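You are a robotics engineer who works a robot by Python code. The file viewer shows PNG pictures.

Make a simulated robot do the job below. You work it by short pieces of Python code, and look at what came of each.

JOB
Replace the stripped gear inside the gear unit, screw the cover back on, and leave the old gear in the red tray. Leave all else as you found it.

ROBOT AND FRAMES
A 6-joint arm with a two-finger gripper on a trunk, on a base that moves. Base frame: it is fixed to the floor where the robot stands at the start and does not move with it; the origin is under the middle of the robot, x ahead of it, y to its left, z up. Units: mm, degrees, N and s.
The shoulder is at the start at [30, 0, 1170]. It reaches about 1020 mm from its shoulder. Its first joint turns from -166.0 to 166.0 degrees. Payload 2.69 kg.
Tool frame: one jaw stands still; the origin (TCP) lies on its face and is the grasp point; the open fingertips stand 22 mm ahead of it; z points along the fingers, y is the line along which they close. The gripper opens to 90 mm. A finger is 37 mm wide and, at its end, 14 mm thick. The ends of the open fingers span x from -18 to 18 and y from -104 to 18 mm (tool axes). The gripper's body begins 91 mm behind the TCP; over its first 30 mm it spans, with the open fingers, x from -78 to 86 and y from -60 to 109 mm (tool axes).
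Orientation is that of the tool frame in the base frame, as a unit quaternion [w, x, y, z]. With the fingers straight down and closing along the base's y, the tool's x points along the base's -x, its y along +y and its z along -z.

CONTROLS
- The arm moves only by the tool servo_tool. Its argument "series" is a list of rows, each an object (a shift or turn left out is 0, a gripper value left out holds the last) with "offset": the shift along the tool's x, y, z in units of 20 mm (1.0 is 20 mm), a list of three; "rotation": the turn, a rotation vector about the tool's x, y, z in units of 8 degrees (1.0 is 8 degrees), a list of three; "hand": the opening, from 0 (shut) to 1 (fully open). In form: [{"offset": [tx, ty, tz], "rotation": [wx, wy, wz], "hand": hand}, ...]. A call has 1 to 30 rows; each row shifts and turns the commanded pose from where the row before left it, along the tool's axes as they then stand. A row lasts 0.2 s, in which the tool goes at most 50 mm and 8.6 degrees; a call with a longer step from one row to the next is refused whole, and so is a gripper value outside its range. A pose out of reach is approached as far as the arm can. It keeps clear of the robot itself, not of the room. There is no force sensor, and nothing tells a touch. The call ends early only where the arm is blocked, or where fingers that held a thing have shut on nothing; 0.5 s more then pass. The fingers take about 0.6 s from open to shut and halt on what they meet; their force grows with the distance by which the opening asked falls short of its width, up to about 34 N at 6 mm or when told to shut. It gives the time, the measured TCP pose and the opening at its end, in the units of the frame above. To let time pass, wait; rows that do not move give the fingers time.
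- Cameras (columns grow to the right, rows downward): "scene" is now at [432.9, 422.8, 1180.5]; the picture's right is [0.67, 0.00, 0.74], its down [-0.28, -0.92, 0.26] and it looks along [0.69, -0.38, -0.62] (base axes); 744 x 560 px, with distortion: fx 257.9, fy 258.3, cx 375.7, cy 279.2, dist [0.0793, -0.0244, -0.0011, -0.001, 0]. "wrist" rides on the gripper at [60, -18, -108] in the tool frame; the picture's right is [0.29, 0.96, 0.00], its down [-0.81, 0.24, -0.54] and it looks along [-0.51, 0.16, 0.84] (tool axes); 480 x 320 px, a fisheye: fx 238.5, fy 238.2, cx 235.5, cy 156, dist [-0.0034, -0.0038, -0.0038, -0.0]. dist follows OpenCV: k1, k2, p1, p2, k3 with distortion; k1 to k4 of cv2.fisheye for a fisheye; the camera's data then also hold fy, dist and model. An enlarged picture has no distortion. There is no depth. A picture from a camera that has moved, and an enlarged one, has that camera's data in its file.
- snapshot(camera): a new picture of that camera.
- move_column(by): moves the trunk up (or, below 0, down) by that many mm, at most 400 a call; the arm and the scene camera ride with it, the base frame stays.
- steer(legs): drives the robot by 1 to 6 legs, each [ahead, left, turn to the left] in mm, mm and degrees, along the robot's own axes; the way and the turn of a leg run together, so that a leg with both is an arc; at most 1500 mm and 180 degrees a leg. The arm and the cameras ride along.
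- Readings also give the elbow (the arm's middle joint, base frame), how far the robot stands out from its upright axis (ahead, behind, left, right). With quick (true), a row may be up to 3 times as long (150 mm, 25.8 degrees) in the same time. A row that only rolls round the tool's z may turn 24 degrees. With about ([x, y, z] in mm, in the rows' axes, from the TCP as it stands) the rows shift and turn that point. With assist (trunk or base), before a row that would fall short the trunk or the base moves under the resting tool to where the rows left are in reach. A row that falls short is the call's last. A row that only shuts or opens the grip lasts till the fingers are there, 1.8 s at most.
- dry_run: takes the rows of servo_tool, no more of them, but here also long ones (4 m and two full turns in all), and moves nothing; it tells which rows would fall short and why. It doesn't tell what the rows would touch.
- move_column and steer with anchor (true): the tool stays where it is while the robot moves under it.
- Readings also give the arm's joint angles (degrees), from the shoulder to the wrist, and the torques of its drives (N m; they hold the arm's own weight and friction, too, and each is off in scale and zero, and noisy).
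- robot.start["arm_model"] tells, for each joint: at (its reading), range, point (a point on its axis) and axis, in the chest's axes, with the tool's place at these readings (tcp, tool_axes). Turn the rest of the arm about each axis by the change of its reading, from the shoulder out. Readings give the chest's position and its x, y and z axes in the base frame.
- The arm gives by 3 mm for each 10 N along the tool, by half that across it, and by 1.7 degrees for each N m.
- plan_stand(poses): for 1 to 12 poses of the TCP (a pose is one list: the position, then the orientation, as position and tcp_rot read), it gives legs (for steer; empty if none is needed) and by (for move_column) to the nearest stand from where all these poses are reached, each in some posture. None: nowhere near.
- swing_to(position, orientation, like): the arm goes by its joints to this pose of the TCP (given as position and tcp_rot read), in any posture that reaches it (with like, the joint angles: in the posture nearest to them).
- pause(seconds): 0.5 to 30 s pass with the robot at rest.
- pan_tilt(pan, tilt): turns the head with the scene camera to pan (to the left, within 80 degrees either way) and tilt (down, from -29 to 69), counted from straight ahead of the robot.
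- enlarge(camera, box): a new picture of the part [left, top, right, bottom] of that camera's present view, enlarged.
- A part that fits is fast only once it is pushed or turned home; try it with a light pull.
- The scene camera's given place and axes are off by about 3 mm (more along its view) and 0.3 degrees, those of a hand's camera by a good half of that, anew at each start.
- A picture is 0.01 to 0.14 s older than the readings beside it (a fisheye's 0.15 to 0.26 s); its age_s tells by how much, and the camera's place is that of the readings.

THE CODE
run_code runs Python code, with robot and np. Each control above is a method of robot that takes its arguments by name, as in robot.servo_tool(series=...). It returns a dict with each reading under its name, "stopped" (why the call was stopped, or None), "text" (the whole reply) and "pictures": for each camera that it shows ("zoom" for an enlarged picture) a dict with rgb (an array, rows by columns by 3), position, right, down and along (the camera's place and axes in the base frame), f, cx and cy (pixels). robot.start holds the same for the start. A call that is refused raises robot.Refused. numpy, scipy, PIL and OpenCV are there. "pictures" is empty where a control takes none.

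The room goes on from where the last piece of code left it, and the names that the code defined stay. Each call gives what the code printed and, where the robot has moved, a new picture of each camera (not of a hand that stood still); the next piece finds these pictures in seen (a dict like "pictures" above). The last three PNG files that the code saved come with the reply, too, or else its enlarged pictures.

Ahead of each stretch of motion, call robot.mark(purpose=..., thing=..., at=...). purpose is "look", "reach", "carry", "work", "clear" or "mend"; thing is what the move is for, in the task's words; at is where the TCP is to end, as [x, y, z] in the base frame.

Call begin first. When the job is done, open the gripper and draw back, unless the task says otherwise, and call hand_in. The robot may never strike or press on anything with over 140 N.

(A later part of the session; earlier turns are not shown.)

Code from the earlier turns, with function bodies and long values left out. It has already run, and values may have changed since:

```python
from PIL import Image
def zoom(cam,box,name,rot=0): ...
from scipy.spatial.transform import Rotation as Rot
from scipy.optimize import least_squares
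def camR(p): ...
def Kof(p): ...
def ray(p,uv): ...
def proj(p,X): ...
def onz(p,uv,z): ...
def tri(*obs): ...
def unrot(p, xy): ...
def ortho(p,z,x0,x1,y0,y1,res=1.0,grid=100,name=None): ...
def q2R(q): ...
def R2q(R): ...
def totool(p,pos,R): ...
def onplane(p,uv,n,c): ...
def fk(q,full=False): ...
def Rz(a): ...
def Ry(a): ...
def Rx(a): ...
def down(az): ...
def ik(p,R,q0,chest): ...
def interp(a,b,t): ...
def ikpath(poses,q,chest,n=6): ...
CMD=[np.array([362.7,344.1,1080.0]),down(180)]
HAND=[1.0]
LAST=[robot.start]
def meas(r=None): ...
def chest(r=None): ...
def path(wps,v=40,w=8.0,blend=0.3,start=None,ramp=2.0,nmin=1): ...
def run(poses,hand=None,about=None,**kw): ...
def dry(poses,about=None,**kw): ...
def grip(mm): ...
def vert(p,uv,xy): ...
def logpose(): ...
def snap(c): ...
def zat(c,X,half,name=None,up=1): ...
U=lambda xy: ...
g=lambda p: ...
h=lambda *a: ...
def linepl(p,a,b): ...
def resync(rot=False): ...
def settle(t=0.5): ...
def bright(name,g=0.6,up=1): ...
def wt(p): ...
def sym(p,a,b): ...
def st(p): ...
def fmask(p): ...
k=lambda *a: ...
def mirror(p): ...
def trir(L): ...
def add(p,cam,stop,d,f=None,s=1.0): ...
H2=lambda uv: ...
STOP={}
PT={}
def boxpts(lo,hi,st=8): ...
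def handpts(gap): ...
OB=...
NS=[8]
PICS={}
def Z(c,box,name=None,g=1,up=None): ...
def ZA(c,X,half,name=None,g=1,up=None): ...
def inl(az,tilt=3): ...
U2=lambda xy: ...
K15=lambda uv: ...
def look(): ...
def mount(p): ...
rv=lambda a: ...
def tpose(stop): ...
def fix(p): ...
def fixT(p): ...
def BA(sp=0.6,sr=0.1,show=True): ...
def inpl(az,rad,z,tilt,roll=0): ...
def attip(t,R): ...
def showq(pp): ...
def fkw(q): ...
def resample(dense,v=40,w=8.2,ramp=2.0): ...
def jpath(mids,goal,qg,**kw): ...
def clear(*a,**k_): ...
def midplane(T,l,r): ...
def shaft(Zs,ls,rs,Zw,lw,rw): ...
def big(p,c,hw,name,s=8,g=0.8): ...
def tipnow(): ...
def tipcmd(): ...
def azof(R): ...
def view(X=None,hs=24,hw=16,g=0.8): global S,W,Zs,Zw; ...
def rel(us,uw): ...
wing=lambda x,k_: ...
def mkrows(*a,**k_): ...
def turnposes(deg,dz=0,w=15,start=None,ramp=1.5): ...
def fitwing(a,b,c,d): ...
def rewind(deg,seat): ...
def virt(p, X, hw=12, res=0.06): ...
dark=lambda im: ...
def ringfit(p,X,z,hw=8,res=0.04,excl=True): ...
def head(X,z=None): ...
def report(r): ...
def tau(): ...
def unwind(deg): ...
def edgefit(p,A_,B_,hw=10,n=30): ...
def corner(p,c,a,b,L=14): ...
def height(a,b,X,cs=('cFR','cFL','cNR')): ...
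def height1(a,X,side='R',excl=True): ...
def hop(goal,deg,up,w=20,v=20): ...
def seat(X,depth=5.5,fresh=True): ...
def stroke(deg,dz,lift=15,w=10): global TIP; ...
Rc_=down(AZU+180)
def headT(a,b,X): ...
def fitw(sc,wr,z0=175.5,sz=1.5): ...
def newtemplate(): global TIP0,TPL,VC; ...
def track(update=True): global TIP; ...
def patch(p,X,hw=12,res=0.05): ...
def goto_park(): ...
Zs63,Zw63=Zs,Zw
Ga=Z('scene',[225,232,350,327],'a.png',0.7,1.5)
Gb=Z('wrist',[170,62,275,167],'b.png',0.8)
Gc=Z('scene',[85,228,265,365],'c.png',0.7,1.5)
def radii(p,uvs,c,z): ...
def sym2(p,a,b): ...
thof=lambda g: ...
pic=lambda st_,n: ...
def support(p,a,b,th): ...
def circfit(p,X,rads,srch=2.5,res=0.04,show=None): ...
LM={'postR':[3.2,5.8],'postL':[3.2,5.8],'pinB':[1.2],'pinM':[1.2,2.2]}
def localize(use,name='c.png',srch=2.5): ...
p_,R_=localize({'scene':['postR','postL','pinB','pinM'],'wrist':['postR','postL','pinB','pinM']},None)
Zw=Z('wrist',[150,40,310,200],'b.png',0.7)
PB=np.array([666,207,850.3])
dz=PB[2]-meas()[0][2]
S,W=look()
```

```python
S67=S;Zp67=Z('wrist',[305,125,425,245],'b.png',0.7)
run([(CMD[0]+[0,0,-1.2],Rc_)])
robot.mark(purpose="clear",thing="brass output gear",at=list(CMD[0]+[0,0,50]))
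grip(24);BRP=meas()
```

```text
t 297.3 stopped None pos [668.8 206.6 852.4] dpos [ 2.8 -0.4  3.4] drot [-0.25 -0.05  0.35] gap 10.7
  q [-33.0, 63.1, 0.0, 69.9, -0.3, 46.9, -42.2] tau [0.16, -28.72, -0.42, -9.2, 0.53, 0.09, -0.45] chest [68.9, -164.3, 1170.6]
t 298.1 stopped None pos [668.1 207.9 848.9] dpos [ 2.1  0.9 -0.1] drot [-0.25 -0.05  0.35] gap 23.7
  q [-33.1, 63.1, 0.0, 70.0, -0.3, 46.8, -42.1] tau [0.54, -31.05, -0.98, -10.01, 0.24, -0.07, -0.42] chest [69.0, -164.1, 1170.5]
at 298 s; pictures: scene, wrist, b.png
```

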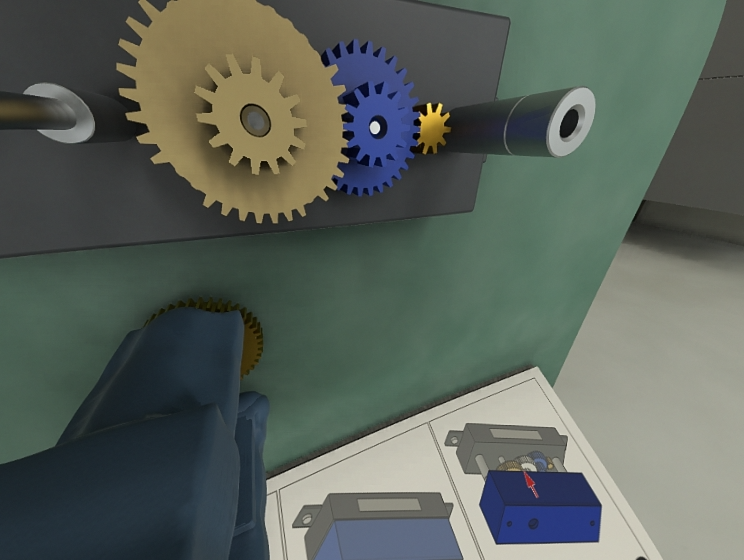

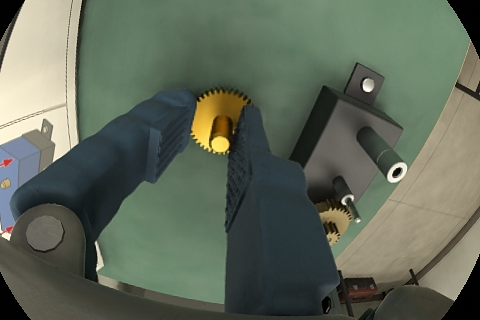

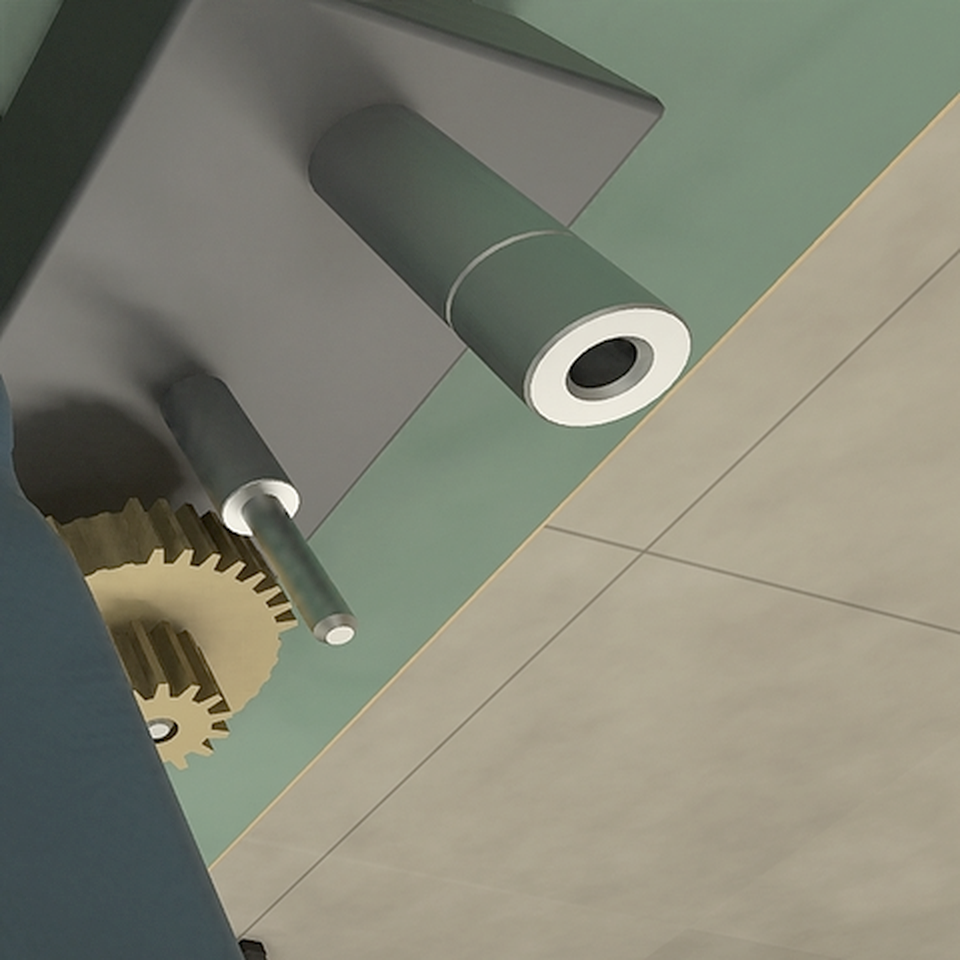

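```python
F=fix(Zp67);sh=onz(F,H2((609,368)),PT['postR'][2])-PT['postR'];print(sh)
uL=(PT['postL']-PT['postR']);uL[2]=0;uL/=np.linalg.norm(uL);AZU=np.degrees(np.arctan2(uL[1],uL[0]));print(AZU)
xy=(PT['pinM']-27*uL)[:2];print(xy,vert(F,H2((340,635)),xy+sh[:2])-sh,vert(F,H2((261,507)),xy+sh[:2])-sh)
AL=13.8;Rm=down(AZU+180)@Rx(-AL)
def gearpose(top,Rh,dy=0,dz=0):
    R_=Rh@Rx(-AL);return np.array(top)+Rh[:,1]*(8+dy)+[0,0,dz]-R_@[0,0,11.6],R_
Rc_=down(AZU+180)
g0=gearpose(PT['pinM'],Rc_);print(g0[0])
resync()
robot.mark(purpose="reach",thing="stripped gear",at=list(g0[0]))
pp=path([(CMD[0]+Rc_@[0,2,-10],Rc_),(CMD[0]+Rc_@[0,4,-68],Rc_),gearpose(PT['pinM'],Rc_,2,32),gearpose(PT['pinM'],Rc_,2,17)],v=[10,25,25,12])
run(pp,hand={5:21/90});settle();S,W=look()
p_,R_=localize({'scene':['postR','postL','pinB'],'wrist':['postR','postL','pinB','pinM']})
print(p_-gearpose(PT['pinM'],Rc_,2,17)[0])
Zw=Z('wrist',[150,40,310,200],'b.png',0.7)
```

```text
[-0.53 -0.52  0.  ]
75.25787851642872
[601.03 232.76] [601.19 232.88 882.09] [601.12 232.83 864.84]
[602.84 260.2  884.53]
t 300.4 stopped None pos [598.8 259.1 900.2] dpos [-2.11 -1.61 -1.33] drot [-0.17 -0.52  0.35] gap 20.8
  q [-36.4, 60.2, 0.0, 68.1, 11.9, 60.5, -45.7] tau [1.31, -30.82, -0.97, -9.92, 0.44, 0.26, -0.42] chest [69.0, -163.7, 1170.5]
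t 300.9 stopped None pos [598.7 259.  900.1] dpos [-2.21 -1.71 -1.43] drot [-0.17 -0.52  0.35] gap 20.8
  q [-36.4, 60.2, 0.0, 68.2, 11.9, 60.4, -45.7] tau [1.57, -31.2, 0.18, -10.81, 0.41, 0.22, -0.42] chest [68.9, -163.8, 1170.5]
stop 68
  weak scene postR 0.06
  weak scene postL 0.22
  weak wrist postL 0.08
  weak wrist pinB 0.21
  weak wrist pinM 0.15
fix [ 0.25  2.25  1.84  0.06 -0.03 -0.05] res mm [0.08 0.07]
[-1.96  0.54  0.41]
at 301 s; pictures: scene, wrist, c.png, b.png
```

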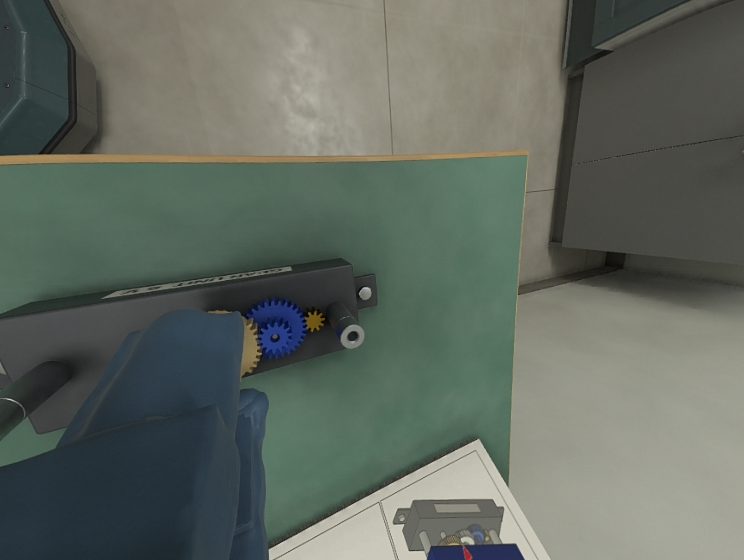

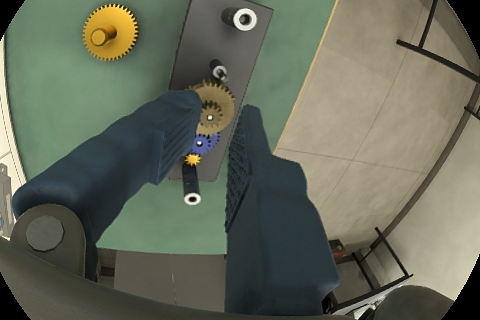

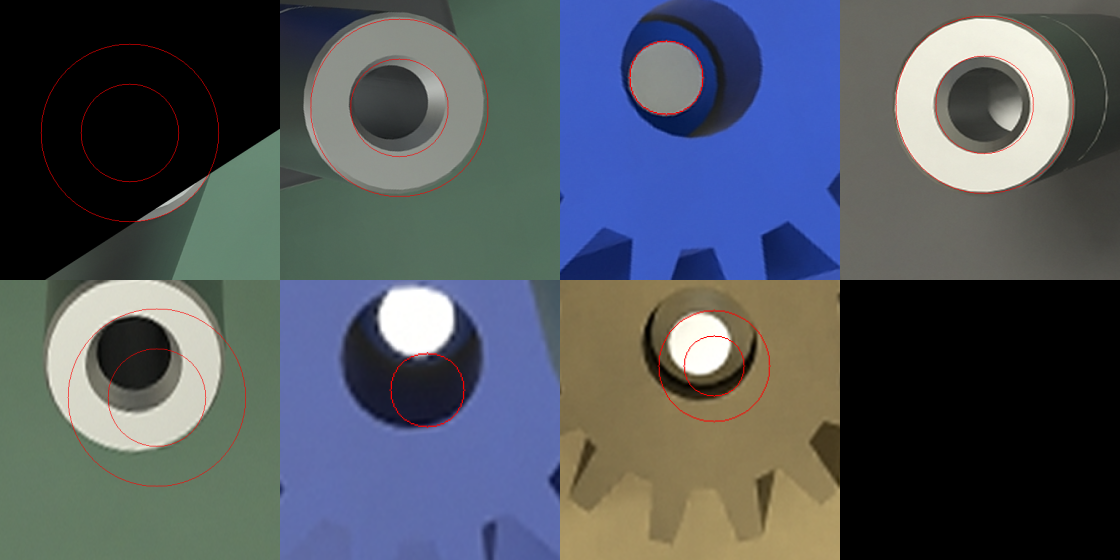

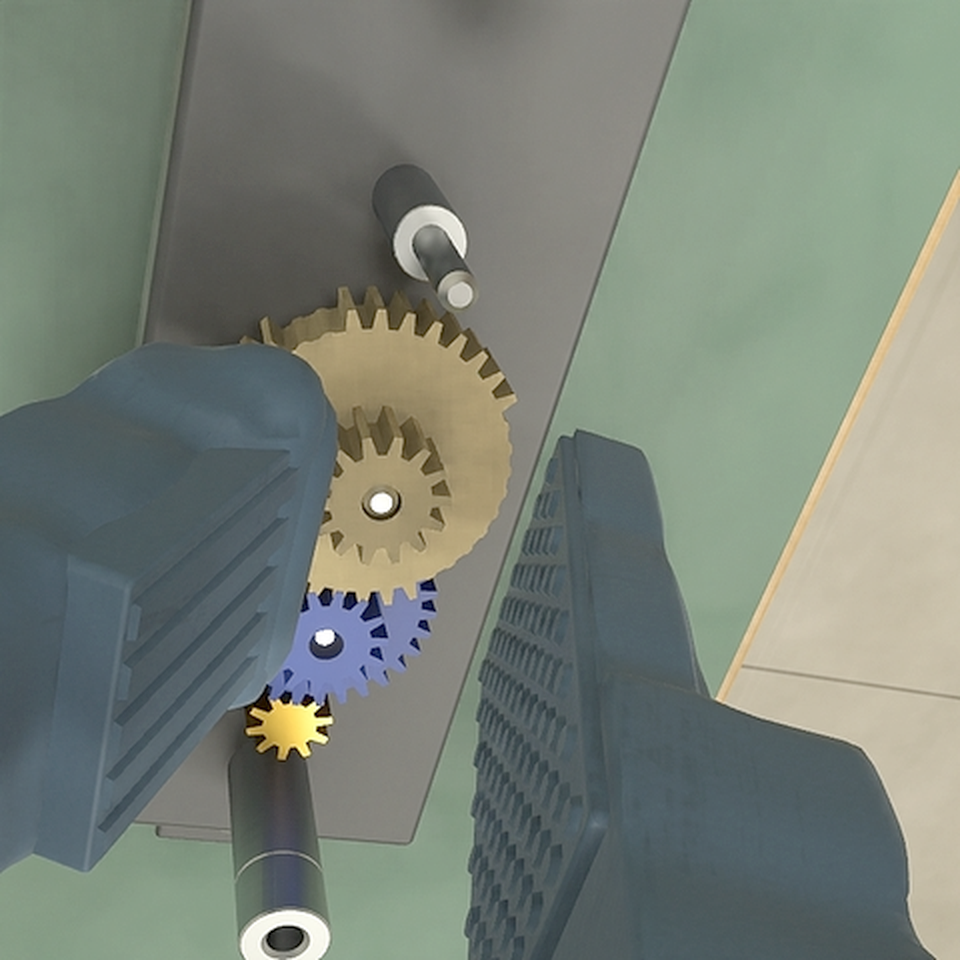

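```python
PT['pinO']=np.array([601.1,232.85,882.15]);LM['pinO']=[1.2]
def localize(use,name=None):
    st_=NS[0];STOP.pop(st_,None);pics={}
    for c,ns in use.items():
        for n in ns:
            F=fix(PICS[st_][c=='wrist']);u,v=proj(F,PT[n])
            e=np.abs(proj(F,PT[n]+np.array([[1,0,0],[0,1,0],[-1,0,0],[0,-1,0]])*(max(LM[n])+5)*1.3)-[u,v]).max()
            pics[c,n]=ZA(c,PT[n],min(max(e,24),120))
    for it,srch in enumerate((5,1.2,0.6)):
        ob=[];sh=[];weak=[]
        for (c,n),p in pics.items():
            if it==0 and 'post' not in n: continue
            C,uv,sc=circfit(p,PT[n],LM[n],srch,show=sh)
            if sc>0.25: ob.append((p,n,uv))
            else: weak.append((c,n,round(sc,2)))
        def f(x):
            STOP[st_]=x;r=[]
            for p,n,uv in ob:
                F=fix(p);r.append(np.cross(ray(F,uv),PT[n]-F['position'])/0.08)
            return np.r_[np.ravel(r),x/[1.5,1.5,1.5,.15,.15,.15]]
        s_=least_squares(f,STOP.get(st_,np.zeros(6)),loss='soft_l1',f_scale=2);STOP[st_]=s_.x
    print('fix',s_.x,'res mm',np.linalg.norm(s_.fun[:-6].reshape(-1,3),axis=1)*0.08,weak or '')
    if name:
        sh+=[np.zeros_like(sh[0])]*(-len(sh)%4);Image.fromarray(np.vstack([np.hstack(sh[i:i+4]) for i in range(0,len(sh),4)])).save(name)
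    return tpose(st_)
UM={'scene':['postL','pinB'],'wrist':['postR','postL','pinB','pinM','pinO']}
p_,R_=localize(UM,'c.png')
print('error in level hand axes',Rc_.T@(p_-g0[0]),np.degrees(Rot.from_matrix(g0[1].T@R_).as_rotvec()))
```

```text
fix [ 0.36  2.25  1.63 -0.03  0.07 -0.08] res mm [0.12 0.13 0.07 0.14 0.12 0.08 0.12] 
error in level hand axes [ -0.05   3.92 -17.2 ] [ 0.49  0.14 -0.25]
at 301 s; pictures: c.png
```

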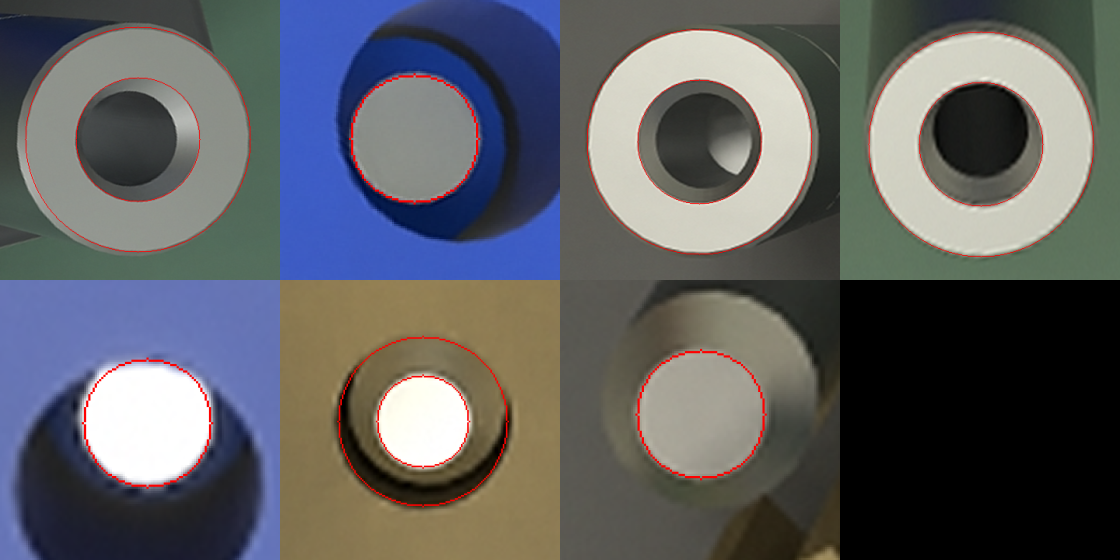

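```python
def corr(target,now,v=6,rot=True,**kw):
    # shift the command by the seen error
    Rn=(target[1]@now[1].T@CMD[1]) if rot else CMD[1]
    return run(path([(CMD[0]+target[0]-now[0],Rn)],v=v),**kw)
def err(g,now,Rh=None):
    Rh=Rc_ if Rh is None else Rh;e=Rh.T@(now[0]-g[0]);print('error (level hand axes)',e,np.degrees(Rot.from_matrix(g[1].T@now[1]).as_rotvec()));return e
corr(gearpose(PT['pinM'],Rc_,1.2,2.2),(p_,R_));settle();S,W=look()
p_,R_=localize(UM);err(g0,(p_,R_))
Zw=Z('wrist',[150,40,310,200],'b.png',0.7)
```

```text
t 302.2 stopped None pos [602.6 259.3 887.8] dpos [-0.92 -0.67  1.27] drot [-0.19 -0.33  0.12] gap 20.8
  q [-36.0, 61.9, 0.0, 67.0, 12.4, 60.3, -45.9] tau [0.99, -30.51, -0.44, -10.86, 0.39, 0.21, -0.43] chest [69.0, -163.8, 1170.6]
t 302.7 stopped None pos [603.  259.9 888.7] dpos [-0.52 -0.07  2.17] drot [-0.19 -0.33  0.12] gap 20.8
  q [-36.0, 62.0, 0.0, 66.9, 12.4, 60.3, -45.9] tau [1.64, -31.15, -0.46, -10.69, 0.47, 0.34, -0.43] chest [68.9, -163.8, 1170.5]
stop 69
fix [-0.68  0.67 -1.06 -0.08  0.08 -0.08] res mm [0.08 0.05 0.06 0.12 0.05 0.07 0.14] 
error (level hand axes) [-0.22  0.6  -3.11] [-0.18  0.06  0.25]
at 303 s; pictures: scene, wrist, b.png
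```

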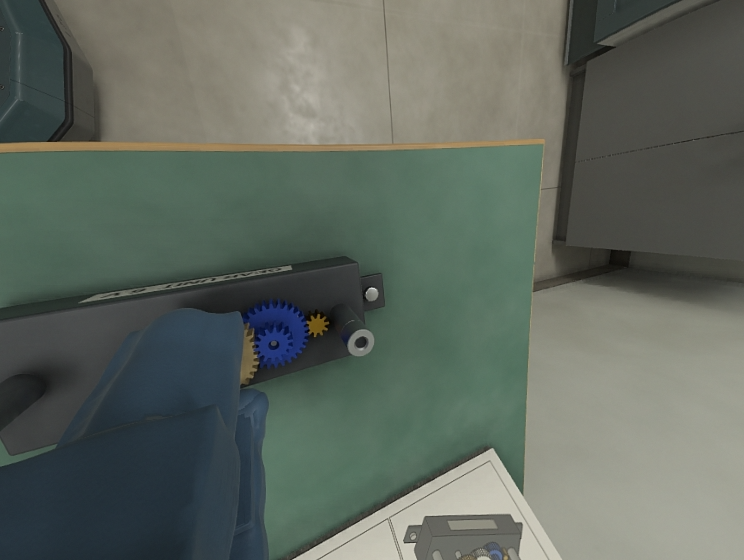

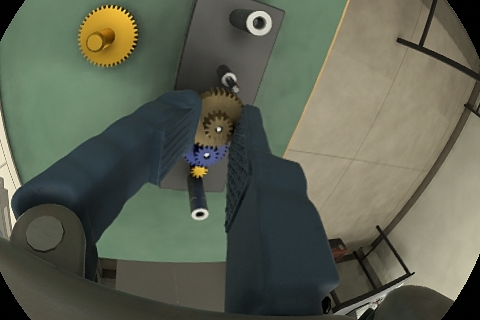

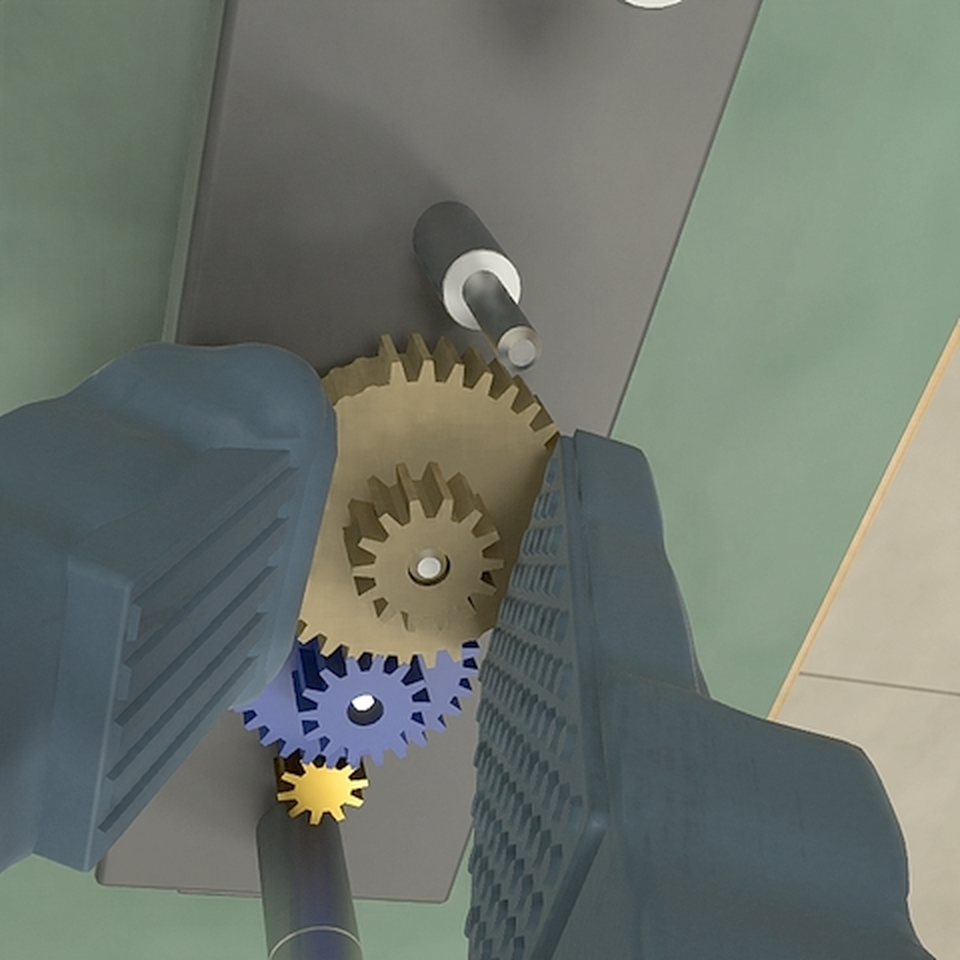

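```python
import inspect
Image.fromarray(PICS[NS[0]][0]['rgb']).save('a.png')
zs=ZA('scene',PT['pinM'],70,'b.png',0.7);zw=ZA('wrist',PT['pinM'],70,'c.png',0.7)
print(NS,meas(),LAST[0].keys());print(LAST[0]['text'])
print(LM,OB.keys())
```

```text
[69] (array([603. , 259.9, 888.7]), array([[-0.26, -0.94, -0.23],
       [-0.97,  0.25,  0.06],
       [ 0.  ,  0.24, -0.97]])) dict_keys(['stopped', 'text', 'time_s', 'position', 'tcp_rot', 'finger_gap', 'joint angles', 'joint torques', 'elbow', 'trunk travel left (down, up)', 'robot x, y, heading', 'stands out', 'chest position', 'chest axes', 'head pan, tilt', 'pictures'])
time_s: 302.7
position: [603.0, 259.9, 888.7]
tcp_rot: [-0.074, -0.605, 0.787, 0.096]
finger_gap: 20.8
joint angles: [-36.0, 62.0, 0.0, 66.9, 12.4, 60.3, -45.9]
joint torques: [1.64, -31.15, -0.46, -10.69, 0.47, 0.34, -0.43]
elbow: [399.2, 55.8, 1323.7]
trunk travel left (down, up): [-239.0, 301.0]
robot x, y, heading: [64.8, -166.1, 0.4]
stands out: [656.0, 270.0, 515.0, 270.0]
chest position: [68.9, -163.8, 1170.5]
chest axes: [[1.0, 0.0047, -0.0034], [-0.0047, 1.0, -0.0023], [0.0034, 0.0023, 1.0]]
head pan, tilt: [-22.1, 28.1]
{'postR': [3.2, 5.8], 'postL': [3.2, 5.8], 'pinB': [1.2], 'pinM': [1.2, 2.2], 'pinO': [1.2]} dict_keys(['tall', 'short', 'mid', 'unit', 'sheet', 'driver', 'holder', 'shaft', 'rail1', 'rail2', 'cover'])
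at 303 s; pictures: a.png, b.png, c.png
```

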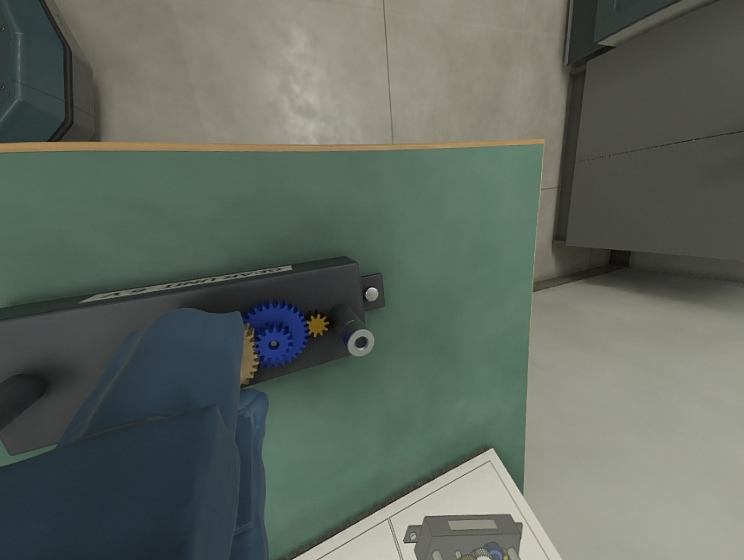

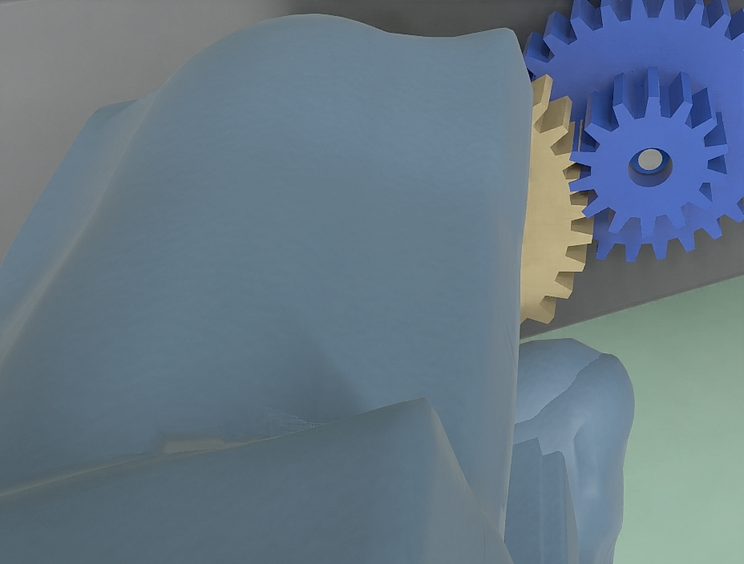

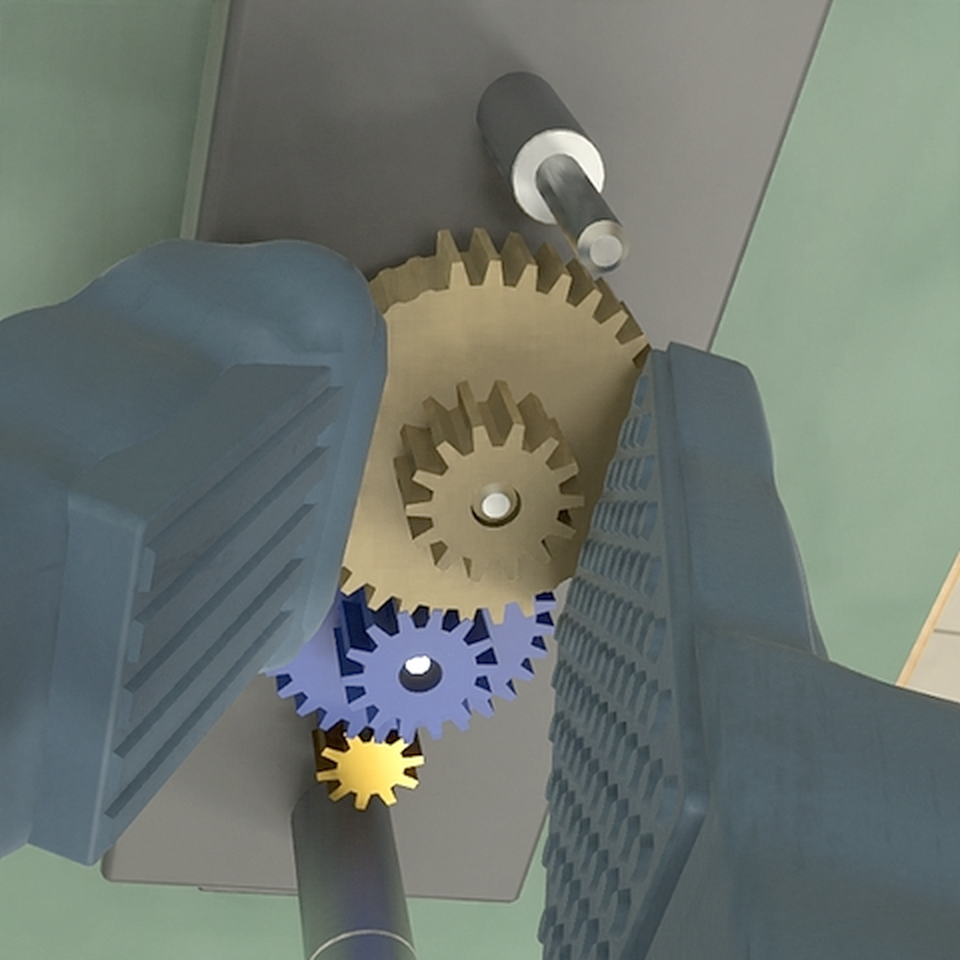

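```python
g1=gearpose(PT['pinM'],Rc_,0.3,0)
robot.mark(purpose='reach',thing='stripped gear',at=[float(x) for x in g1[0]])
print(HAND)
corr(g1,(p_,R_),v=2,hand=17.6/90)
settle();S,W=look();p_,R_=localize(UM,'l.png');err(g0,(p_,R_))
zw=ZA('wrist',PT['pinM'],50,'c.png',0.7)
```

```text
[1.0]
t 303.7 stopped None pos [604.1 259.1 884.3] dpos [ 0.34 -0.57  0.88] drot [-0.25 -0.13 -0.11] gap 17.7
  q [-36.0, 62.4, 0.0, 66.4, 12.4, 60.4, -45.9] tau [1.72, -29.75, -0.33, -10.29, 0.22, 0.22, -0.45] chest [68.7, -163.9, 1170.6]
t 304.2 stopped None pos [604.2 259.1 884.3] dpos [ 0.44 -0.57  0.88] drot [-0.32 -0.04 -0.1 ] gap 17.7
  q [-35.9, 62.5, 0.0, 66.3, 12.4, 60.5, -45.9] tau [1.85, -30.04, -0.66, -10.43, 0.03, 0.02, -0.42] chest [68.4, -165.8, 1170.2]
stop 70
fix [-0.86  1.24  0.7  -0.01  0.04 -0.1 ] res mm [0.11 0.12 0.07 0.12 0.05 0.28 0.2 ] 
error (level hand axes) [-0.26 -0.45 -0.47] [-0.23  0.06  0.27]
at 304 s; pictures: scene, wrist, l.png, c.png
```

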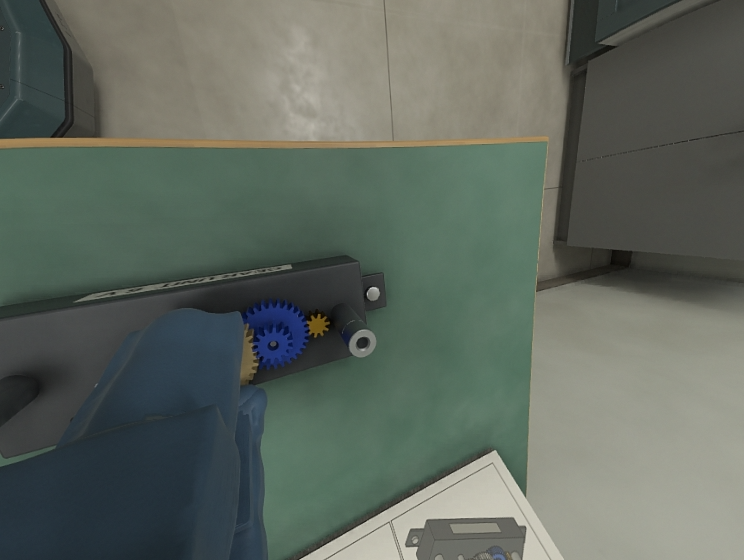

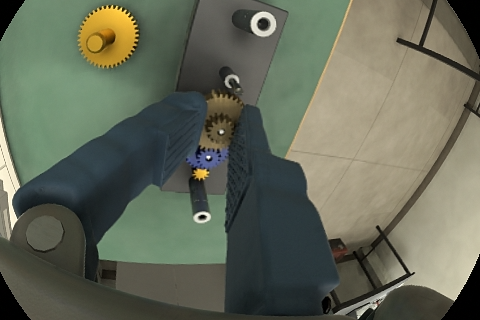

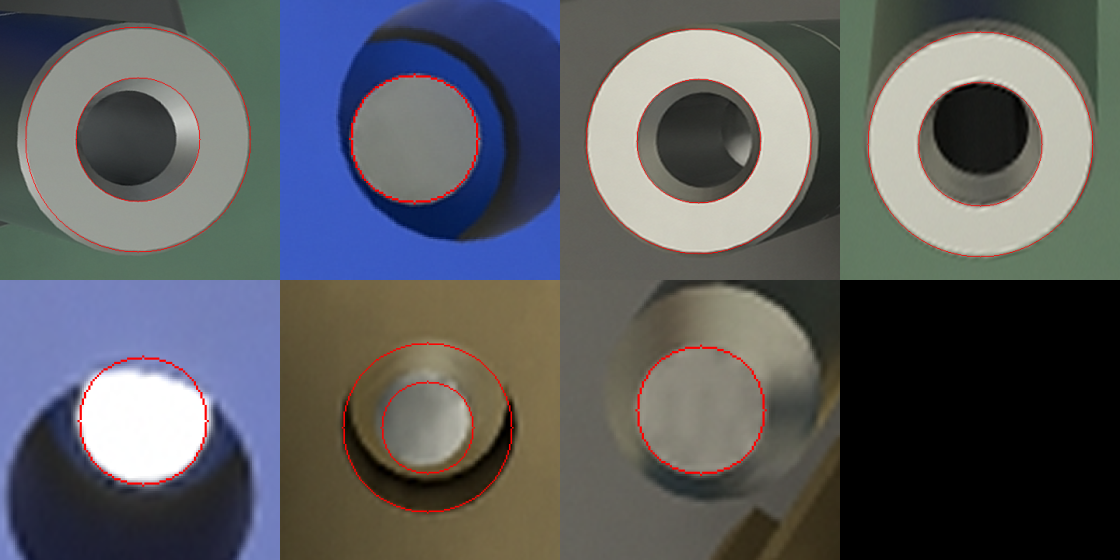

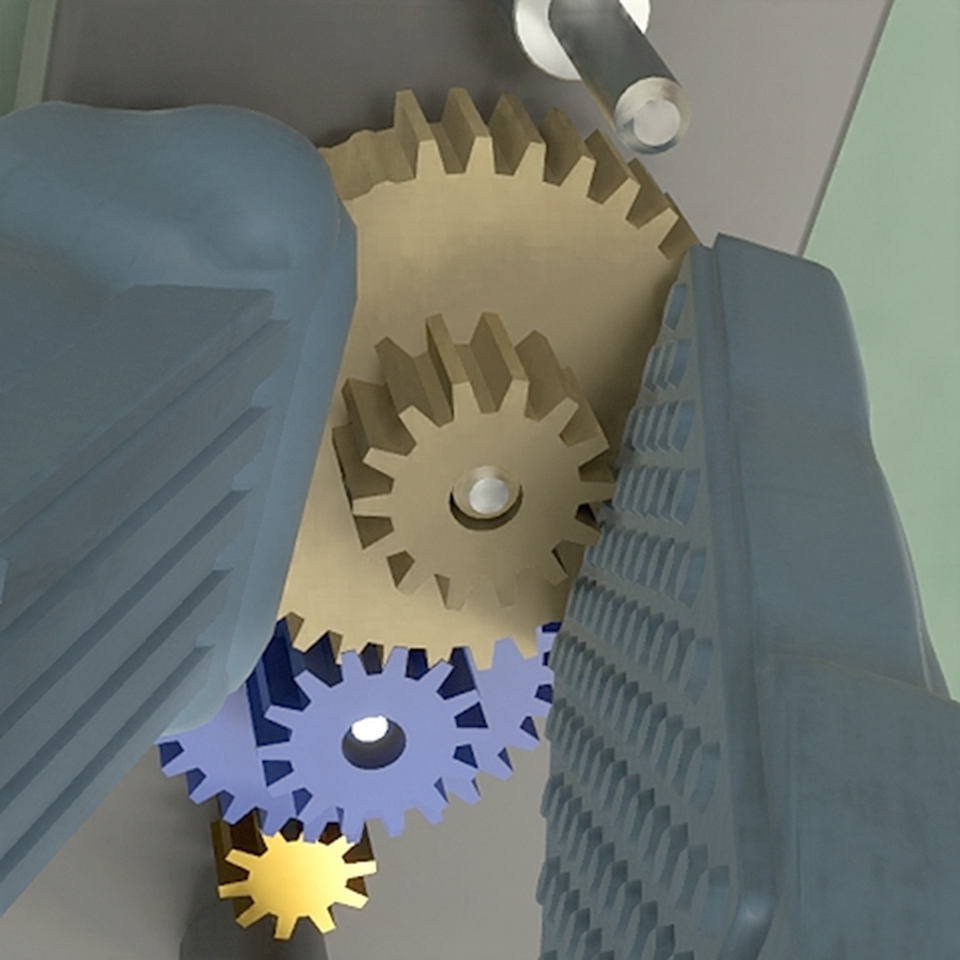

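```python
OLD0=dict(zw=zw,zs=ZA('scene',PT['pinB'],50),pose=(p_,R_),cmd=tuple(CMD))
grip(0);settle();S,W=look();p_,R_=localize(UM);err(g0,(p_,R_))
zw=ZA('wrist',PT['pinM'],50,'c.png',0.7);zs=ZA('scene',PT['pinB'],50,'b.png',0.7)
OLD1=dict(zw=zw,zs=zs,pose=(p_,R_),cmd=tuple(CMD))
```

```text
t 304.9 stopped None pos [604.5 258.6 884.3] dpos [ 0.74 -1.07  0.88] drot [-0.11 -0.08  0.29] gap 0.0
  q [-35.9, 62.4, 0.0, 66.5, 12.5, 60.4, -46.3] tau [-0.28, -29.51, -0.28, -9.97, 0.4, 0.32, -0.37] chest [68.7, -165.8, 1170.2]
t 305.5 stopped None pos [604.4 258.8 884.3] dpos [ 0.64 -0.87  0.88] drot [-0.19  0.02  0.21] gap 0.0
  q [-35.9, 62.4, 0.0, 66.4, 12.4, 60.5, -46.3] tau [0.7, -30.45, -0.67, -9.66, 0.6, 0.3, -0.46] chest [68.7, -165.9, 1170.2]
stop 71
fix [-0.74  1.26  0.64 -0.09  0.01 -0.05] res mm [0.09 0.03 0.13 0.11 0.11] [('wrist', 'pinB', 0.03), ('wrist', 'pinM', 0.03)]
error (level hand axes) [-0.07 -0.82 -0.41] [-0.28  0.12 -0.09]
at 306 s; pictures: scene, wrist, c.png, b.png
```

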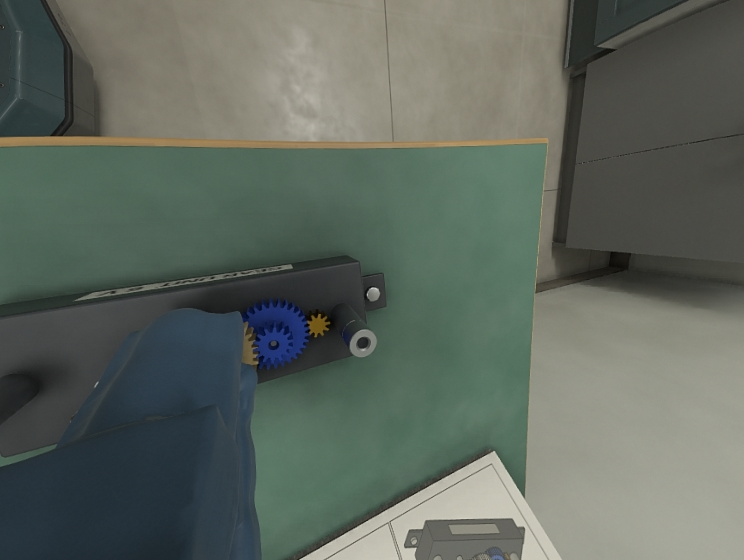

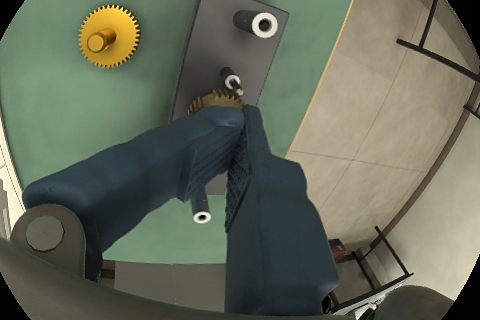

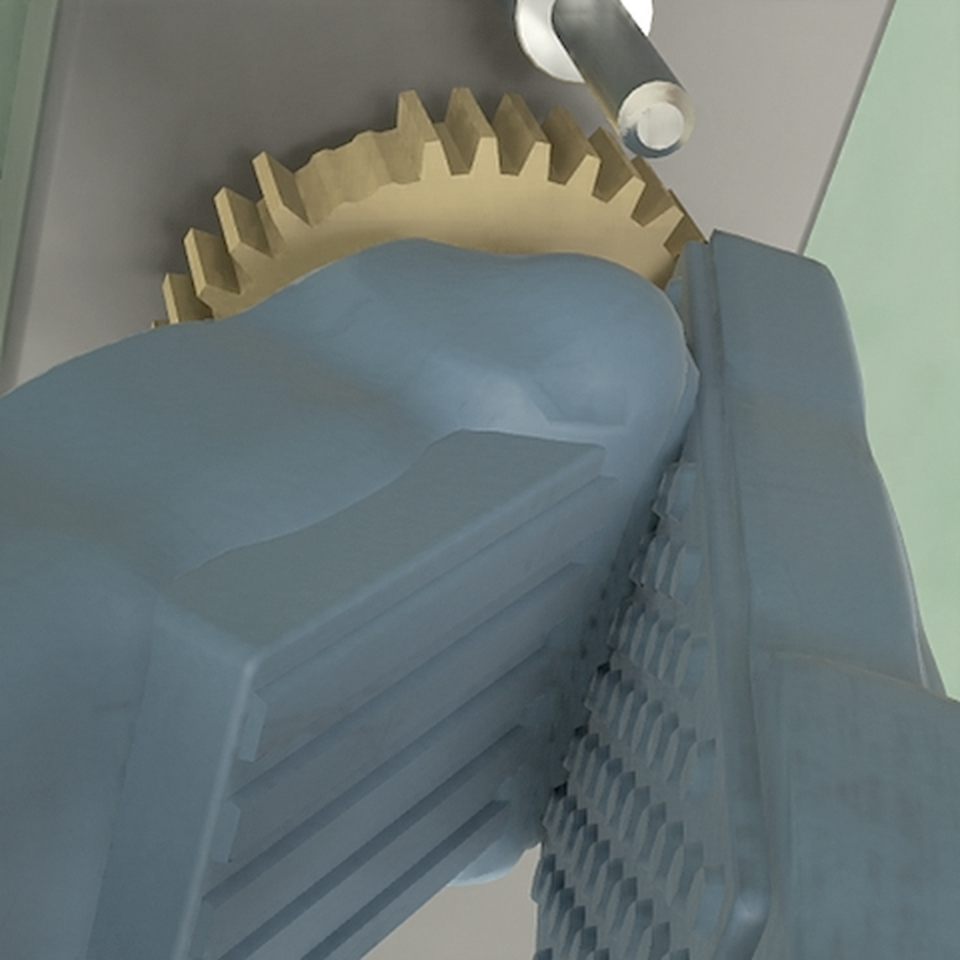

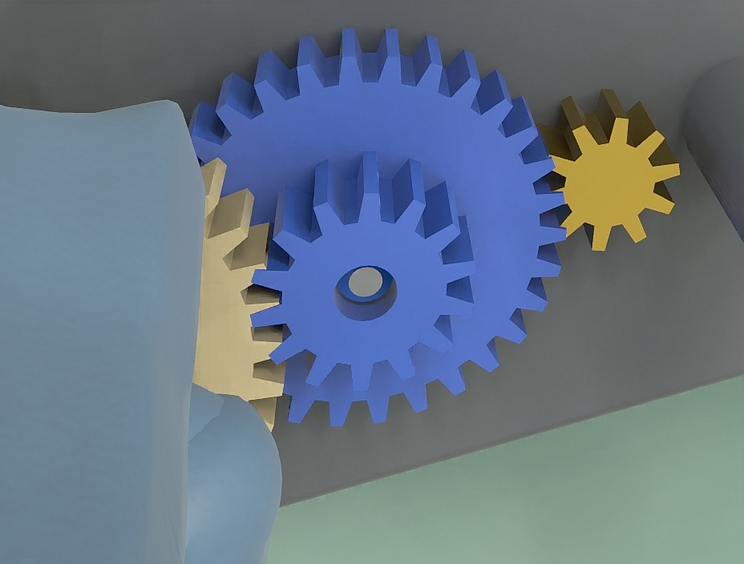

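```python
def rimpose(top,Rh,dy=0,dz=0,dx=0,al=2.5):
    R_=Rh@Rx(-al);return np.array(top)+Rh[:,1]*(19+dy)+Rh[:,0]*dx+[0,0,dz-9]-R_@[0,0,14.8],R_
g0=rimpose(PT['pinM'],Rc_,0,-4.6,3)
off=CMD[0]-p_;print(off,g0)
g1=rimpose(PT['pinM'],Rc_,2.5,-1,3);g2=rimpose(PT['pinM'],Rc_,2.5,11,3)
robot.mark(purpose='mend',thing='stripped gear',at=[float(x) for x in g0[0]])
P=path([(CMD[0]+[0,0,7]+Rc_[:,1]*2,CMD[1]),(g2[0]+off,g2[1]),(g1[0]+off,g1[1])],v=[5,6,5],w=4);print(len(P))
run(P,hand={3:47/90})
settle();S,W=look();p_,R_=localize(UM,'l.png');err(g0,(p_,R_))
zw=ZA('wrist',PT['pinM'],70,'c.png',0.7);zs=ZA('scene',PT['pinB'],70,'b.png',0.7)
```

```text
[ 0.11 -0.38 -1.53] (array([589.39, 260.64, 874.45]), array([[-0.25, -0.97, -0.04],
       [-0.97,  0.25,  0.01],
       [ 0.  ,  0.04, -1.  ]]))
9
t 307.7 stopped None pos [587.5 260.6 876.7] dpos [ 0.42 -0.29  0.17] drot [-0.18 -0.19  0.2 ] gap 47.2
  q [-40.1, 57.2, 0.0, 78.2, 2.7, 45.8, -36.9] tau [0.97, -29.18, 0.03, -10.4, 0.2, 0.3, -0.38] chest [68.4, -165.6, 1170.2]
t 308.2 stopped None pos [587.5 260.6 876.7] dpos [ 0.42 -0.29  0.17] drot [-0.18 -0.19  0.2 ] gap 47.2
  q [-40.1, 57.2, 0.0, 78.2, 2.7, 45.8, -36.9] tau [1.35, -30.0, -0.71, -10.07, 0.24, 0.08, -0.35] chest [68.4, -165.6, 1170.1]
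stop 72
fix [-0.34  0.36  0.33 -0.07  0.09 -0.17] res mm [0.08 0.06 0.05 0.16 0.07 0.03 0.11] 
error (level hand axes) [ 0.26  2.24 -2.57] [ 0.16  0.21 -0.03]
at 308 s; pictures: scene, wrist, l.png, c.png, b.png
```

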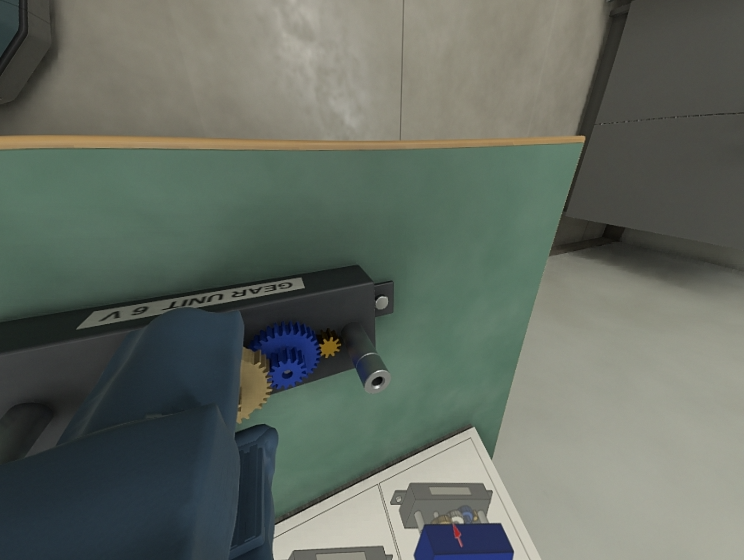

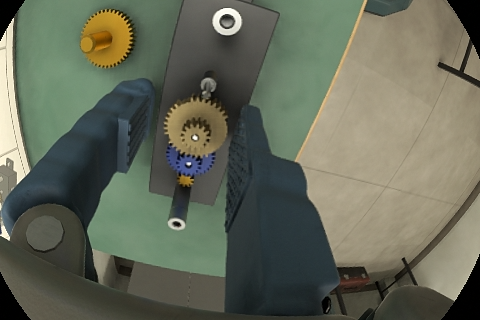

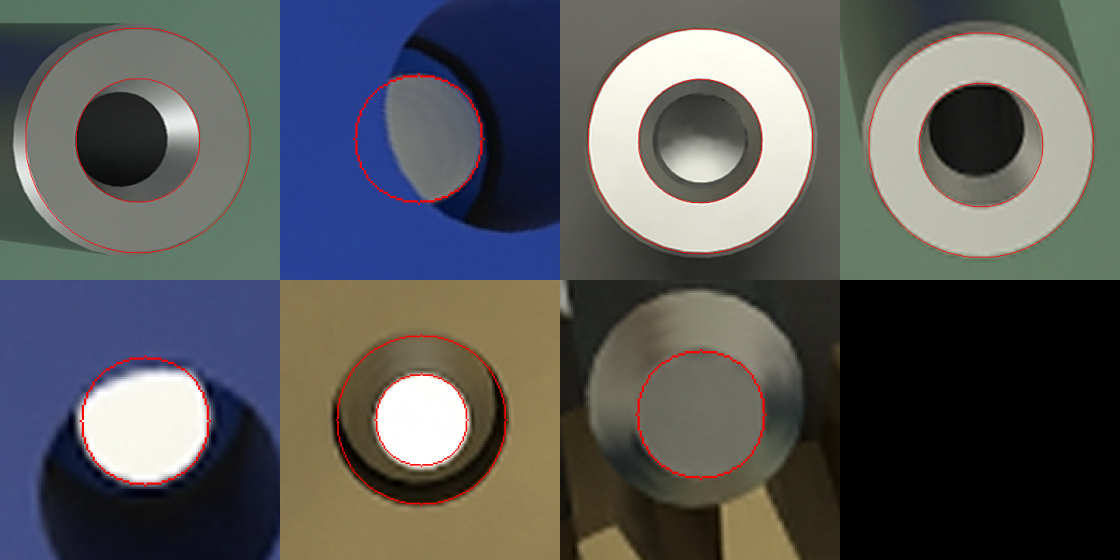

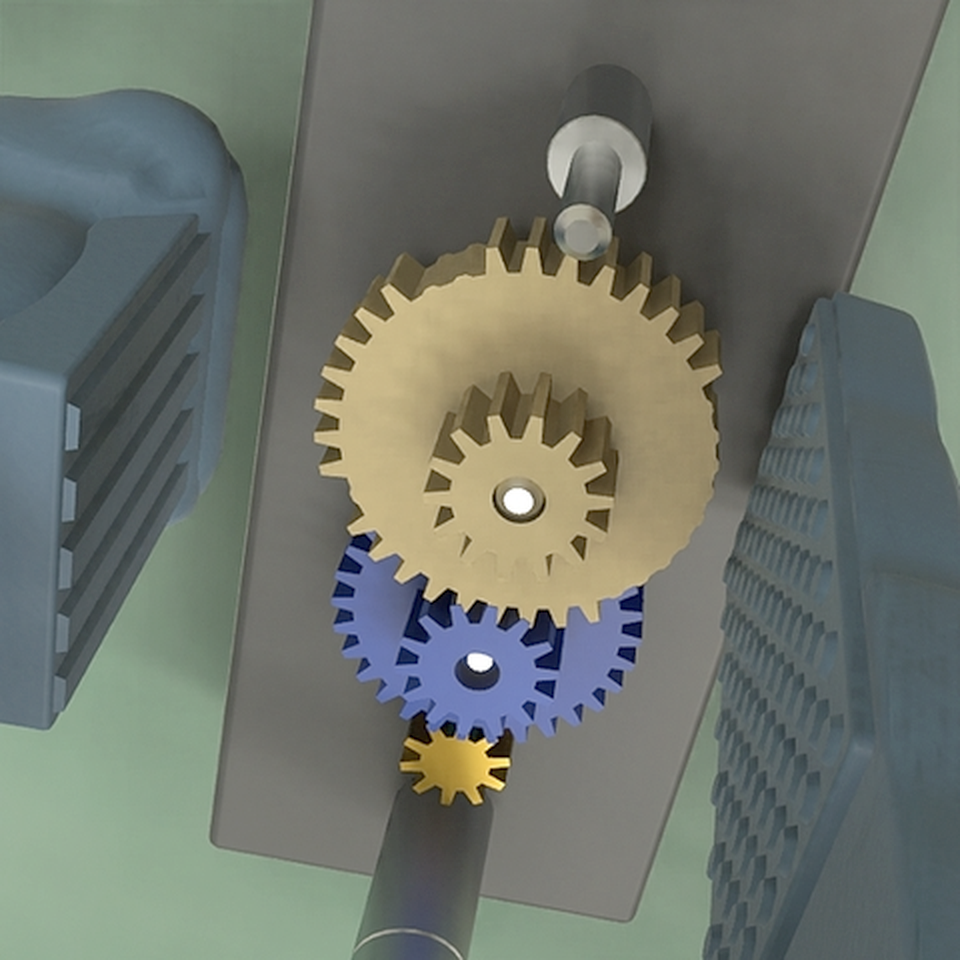

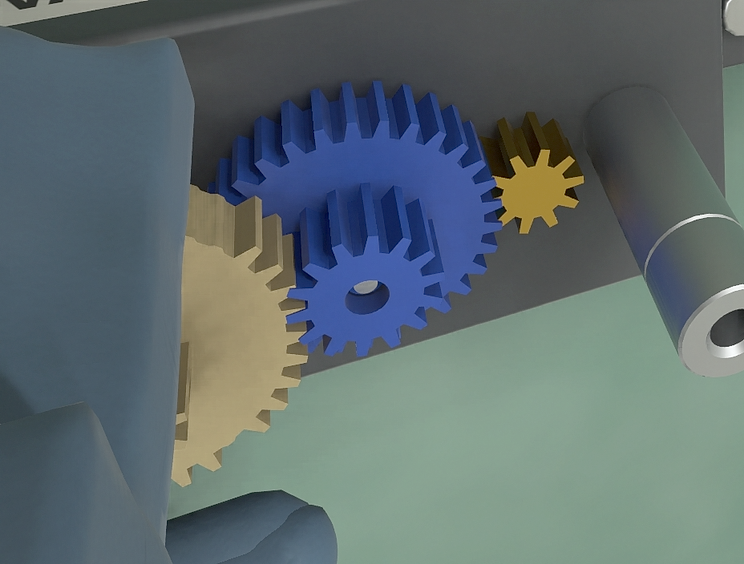

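```python
OLD0=dict(zw=zw,zs=zs,pose=(p_,R_),cmd=tuple(CMD))
g1=rimpose(PT['pinM'],Rc_,-1.0,-4.2,3)
robot.mark(purpose='reach',thing='stripped gear',at=[float(x) for x in g1[0]])
corr(g1,(p_,R_),v=2,hand=41/90);grip(32)
settle();S,W=look();p_,R_=localize(UM);err(g0,(p_,R_))
zw=ZA('wrist',PT['pinM'],55,'c.png',0.7);zs=ZA('scene',PT['pinB'],70,'b.png',0.7)
```

```text
t 309.5 stopped None pos [590.8 259.5 874.1] dpos [ 0.53 -0.82 -0.25] drot [-0.32 -0.06  0.08] gap 41.4
  q [-39.8, 57.7, 0.0, 77.7, 2.6, 46.0, -37.1] tau [1.56, -30.68, -0.54, -9.53, 0.18, 0.04, -0.35] chest [68.5, -165.6, 1170.1]
t 310.3 stopped None pos [591.4 258.  874.6] dpos [ 1.13 -2.32  0.25] drot [-0.06 -0.01  0.14] gap 34.4
  q [-39.7, 57.5, 0.0, 78.0, 3.0, 45.6, -37.5] tau [-0.14, -30.16, -0.86, -9.45, 0.33, 0.33, -0.44] chest [68.6, -165.6, 1170.1]
t 310.8 stopped None pos [591.4 258.  874.6] dpos [ 1.13 -2.32  0.25] drot [-0.06 -0.01  0.14] gap 34.4
  q [-39.7, 57.5, 0.0, 78.0, 3.0, 45.6, -37.4] tau [0.19, -29.87, -0.17, -10.28, 0.38, 0.31, -0.33] chest [68.7, -165.6, 1170.1]
stop 73
fix [-1.06  1.61  0.3  -0.07 -0.05 -0.13] res mm [0.09 0.07 0.05 0.14 0.08 0.39 0.19] 
error (level hand axes) [ 0.76 -1.18 -0.45] [-0.07 -0.1   0.02]
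at 311 s; pictures: scene, wrist, c.png, b.png
```

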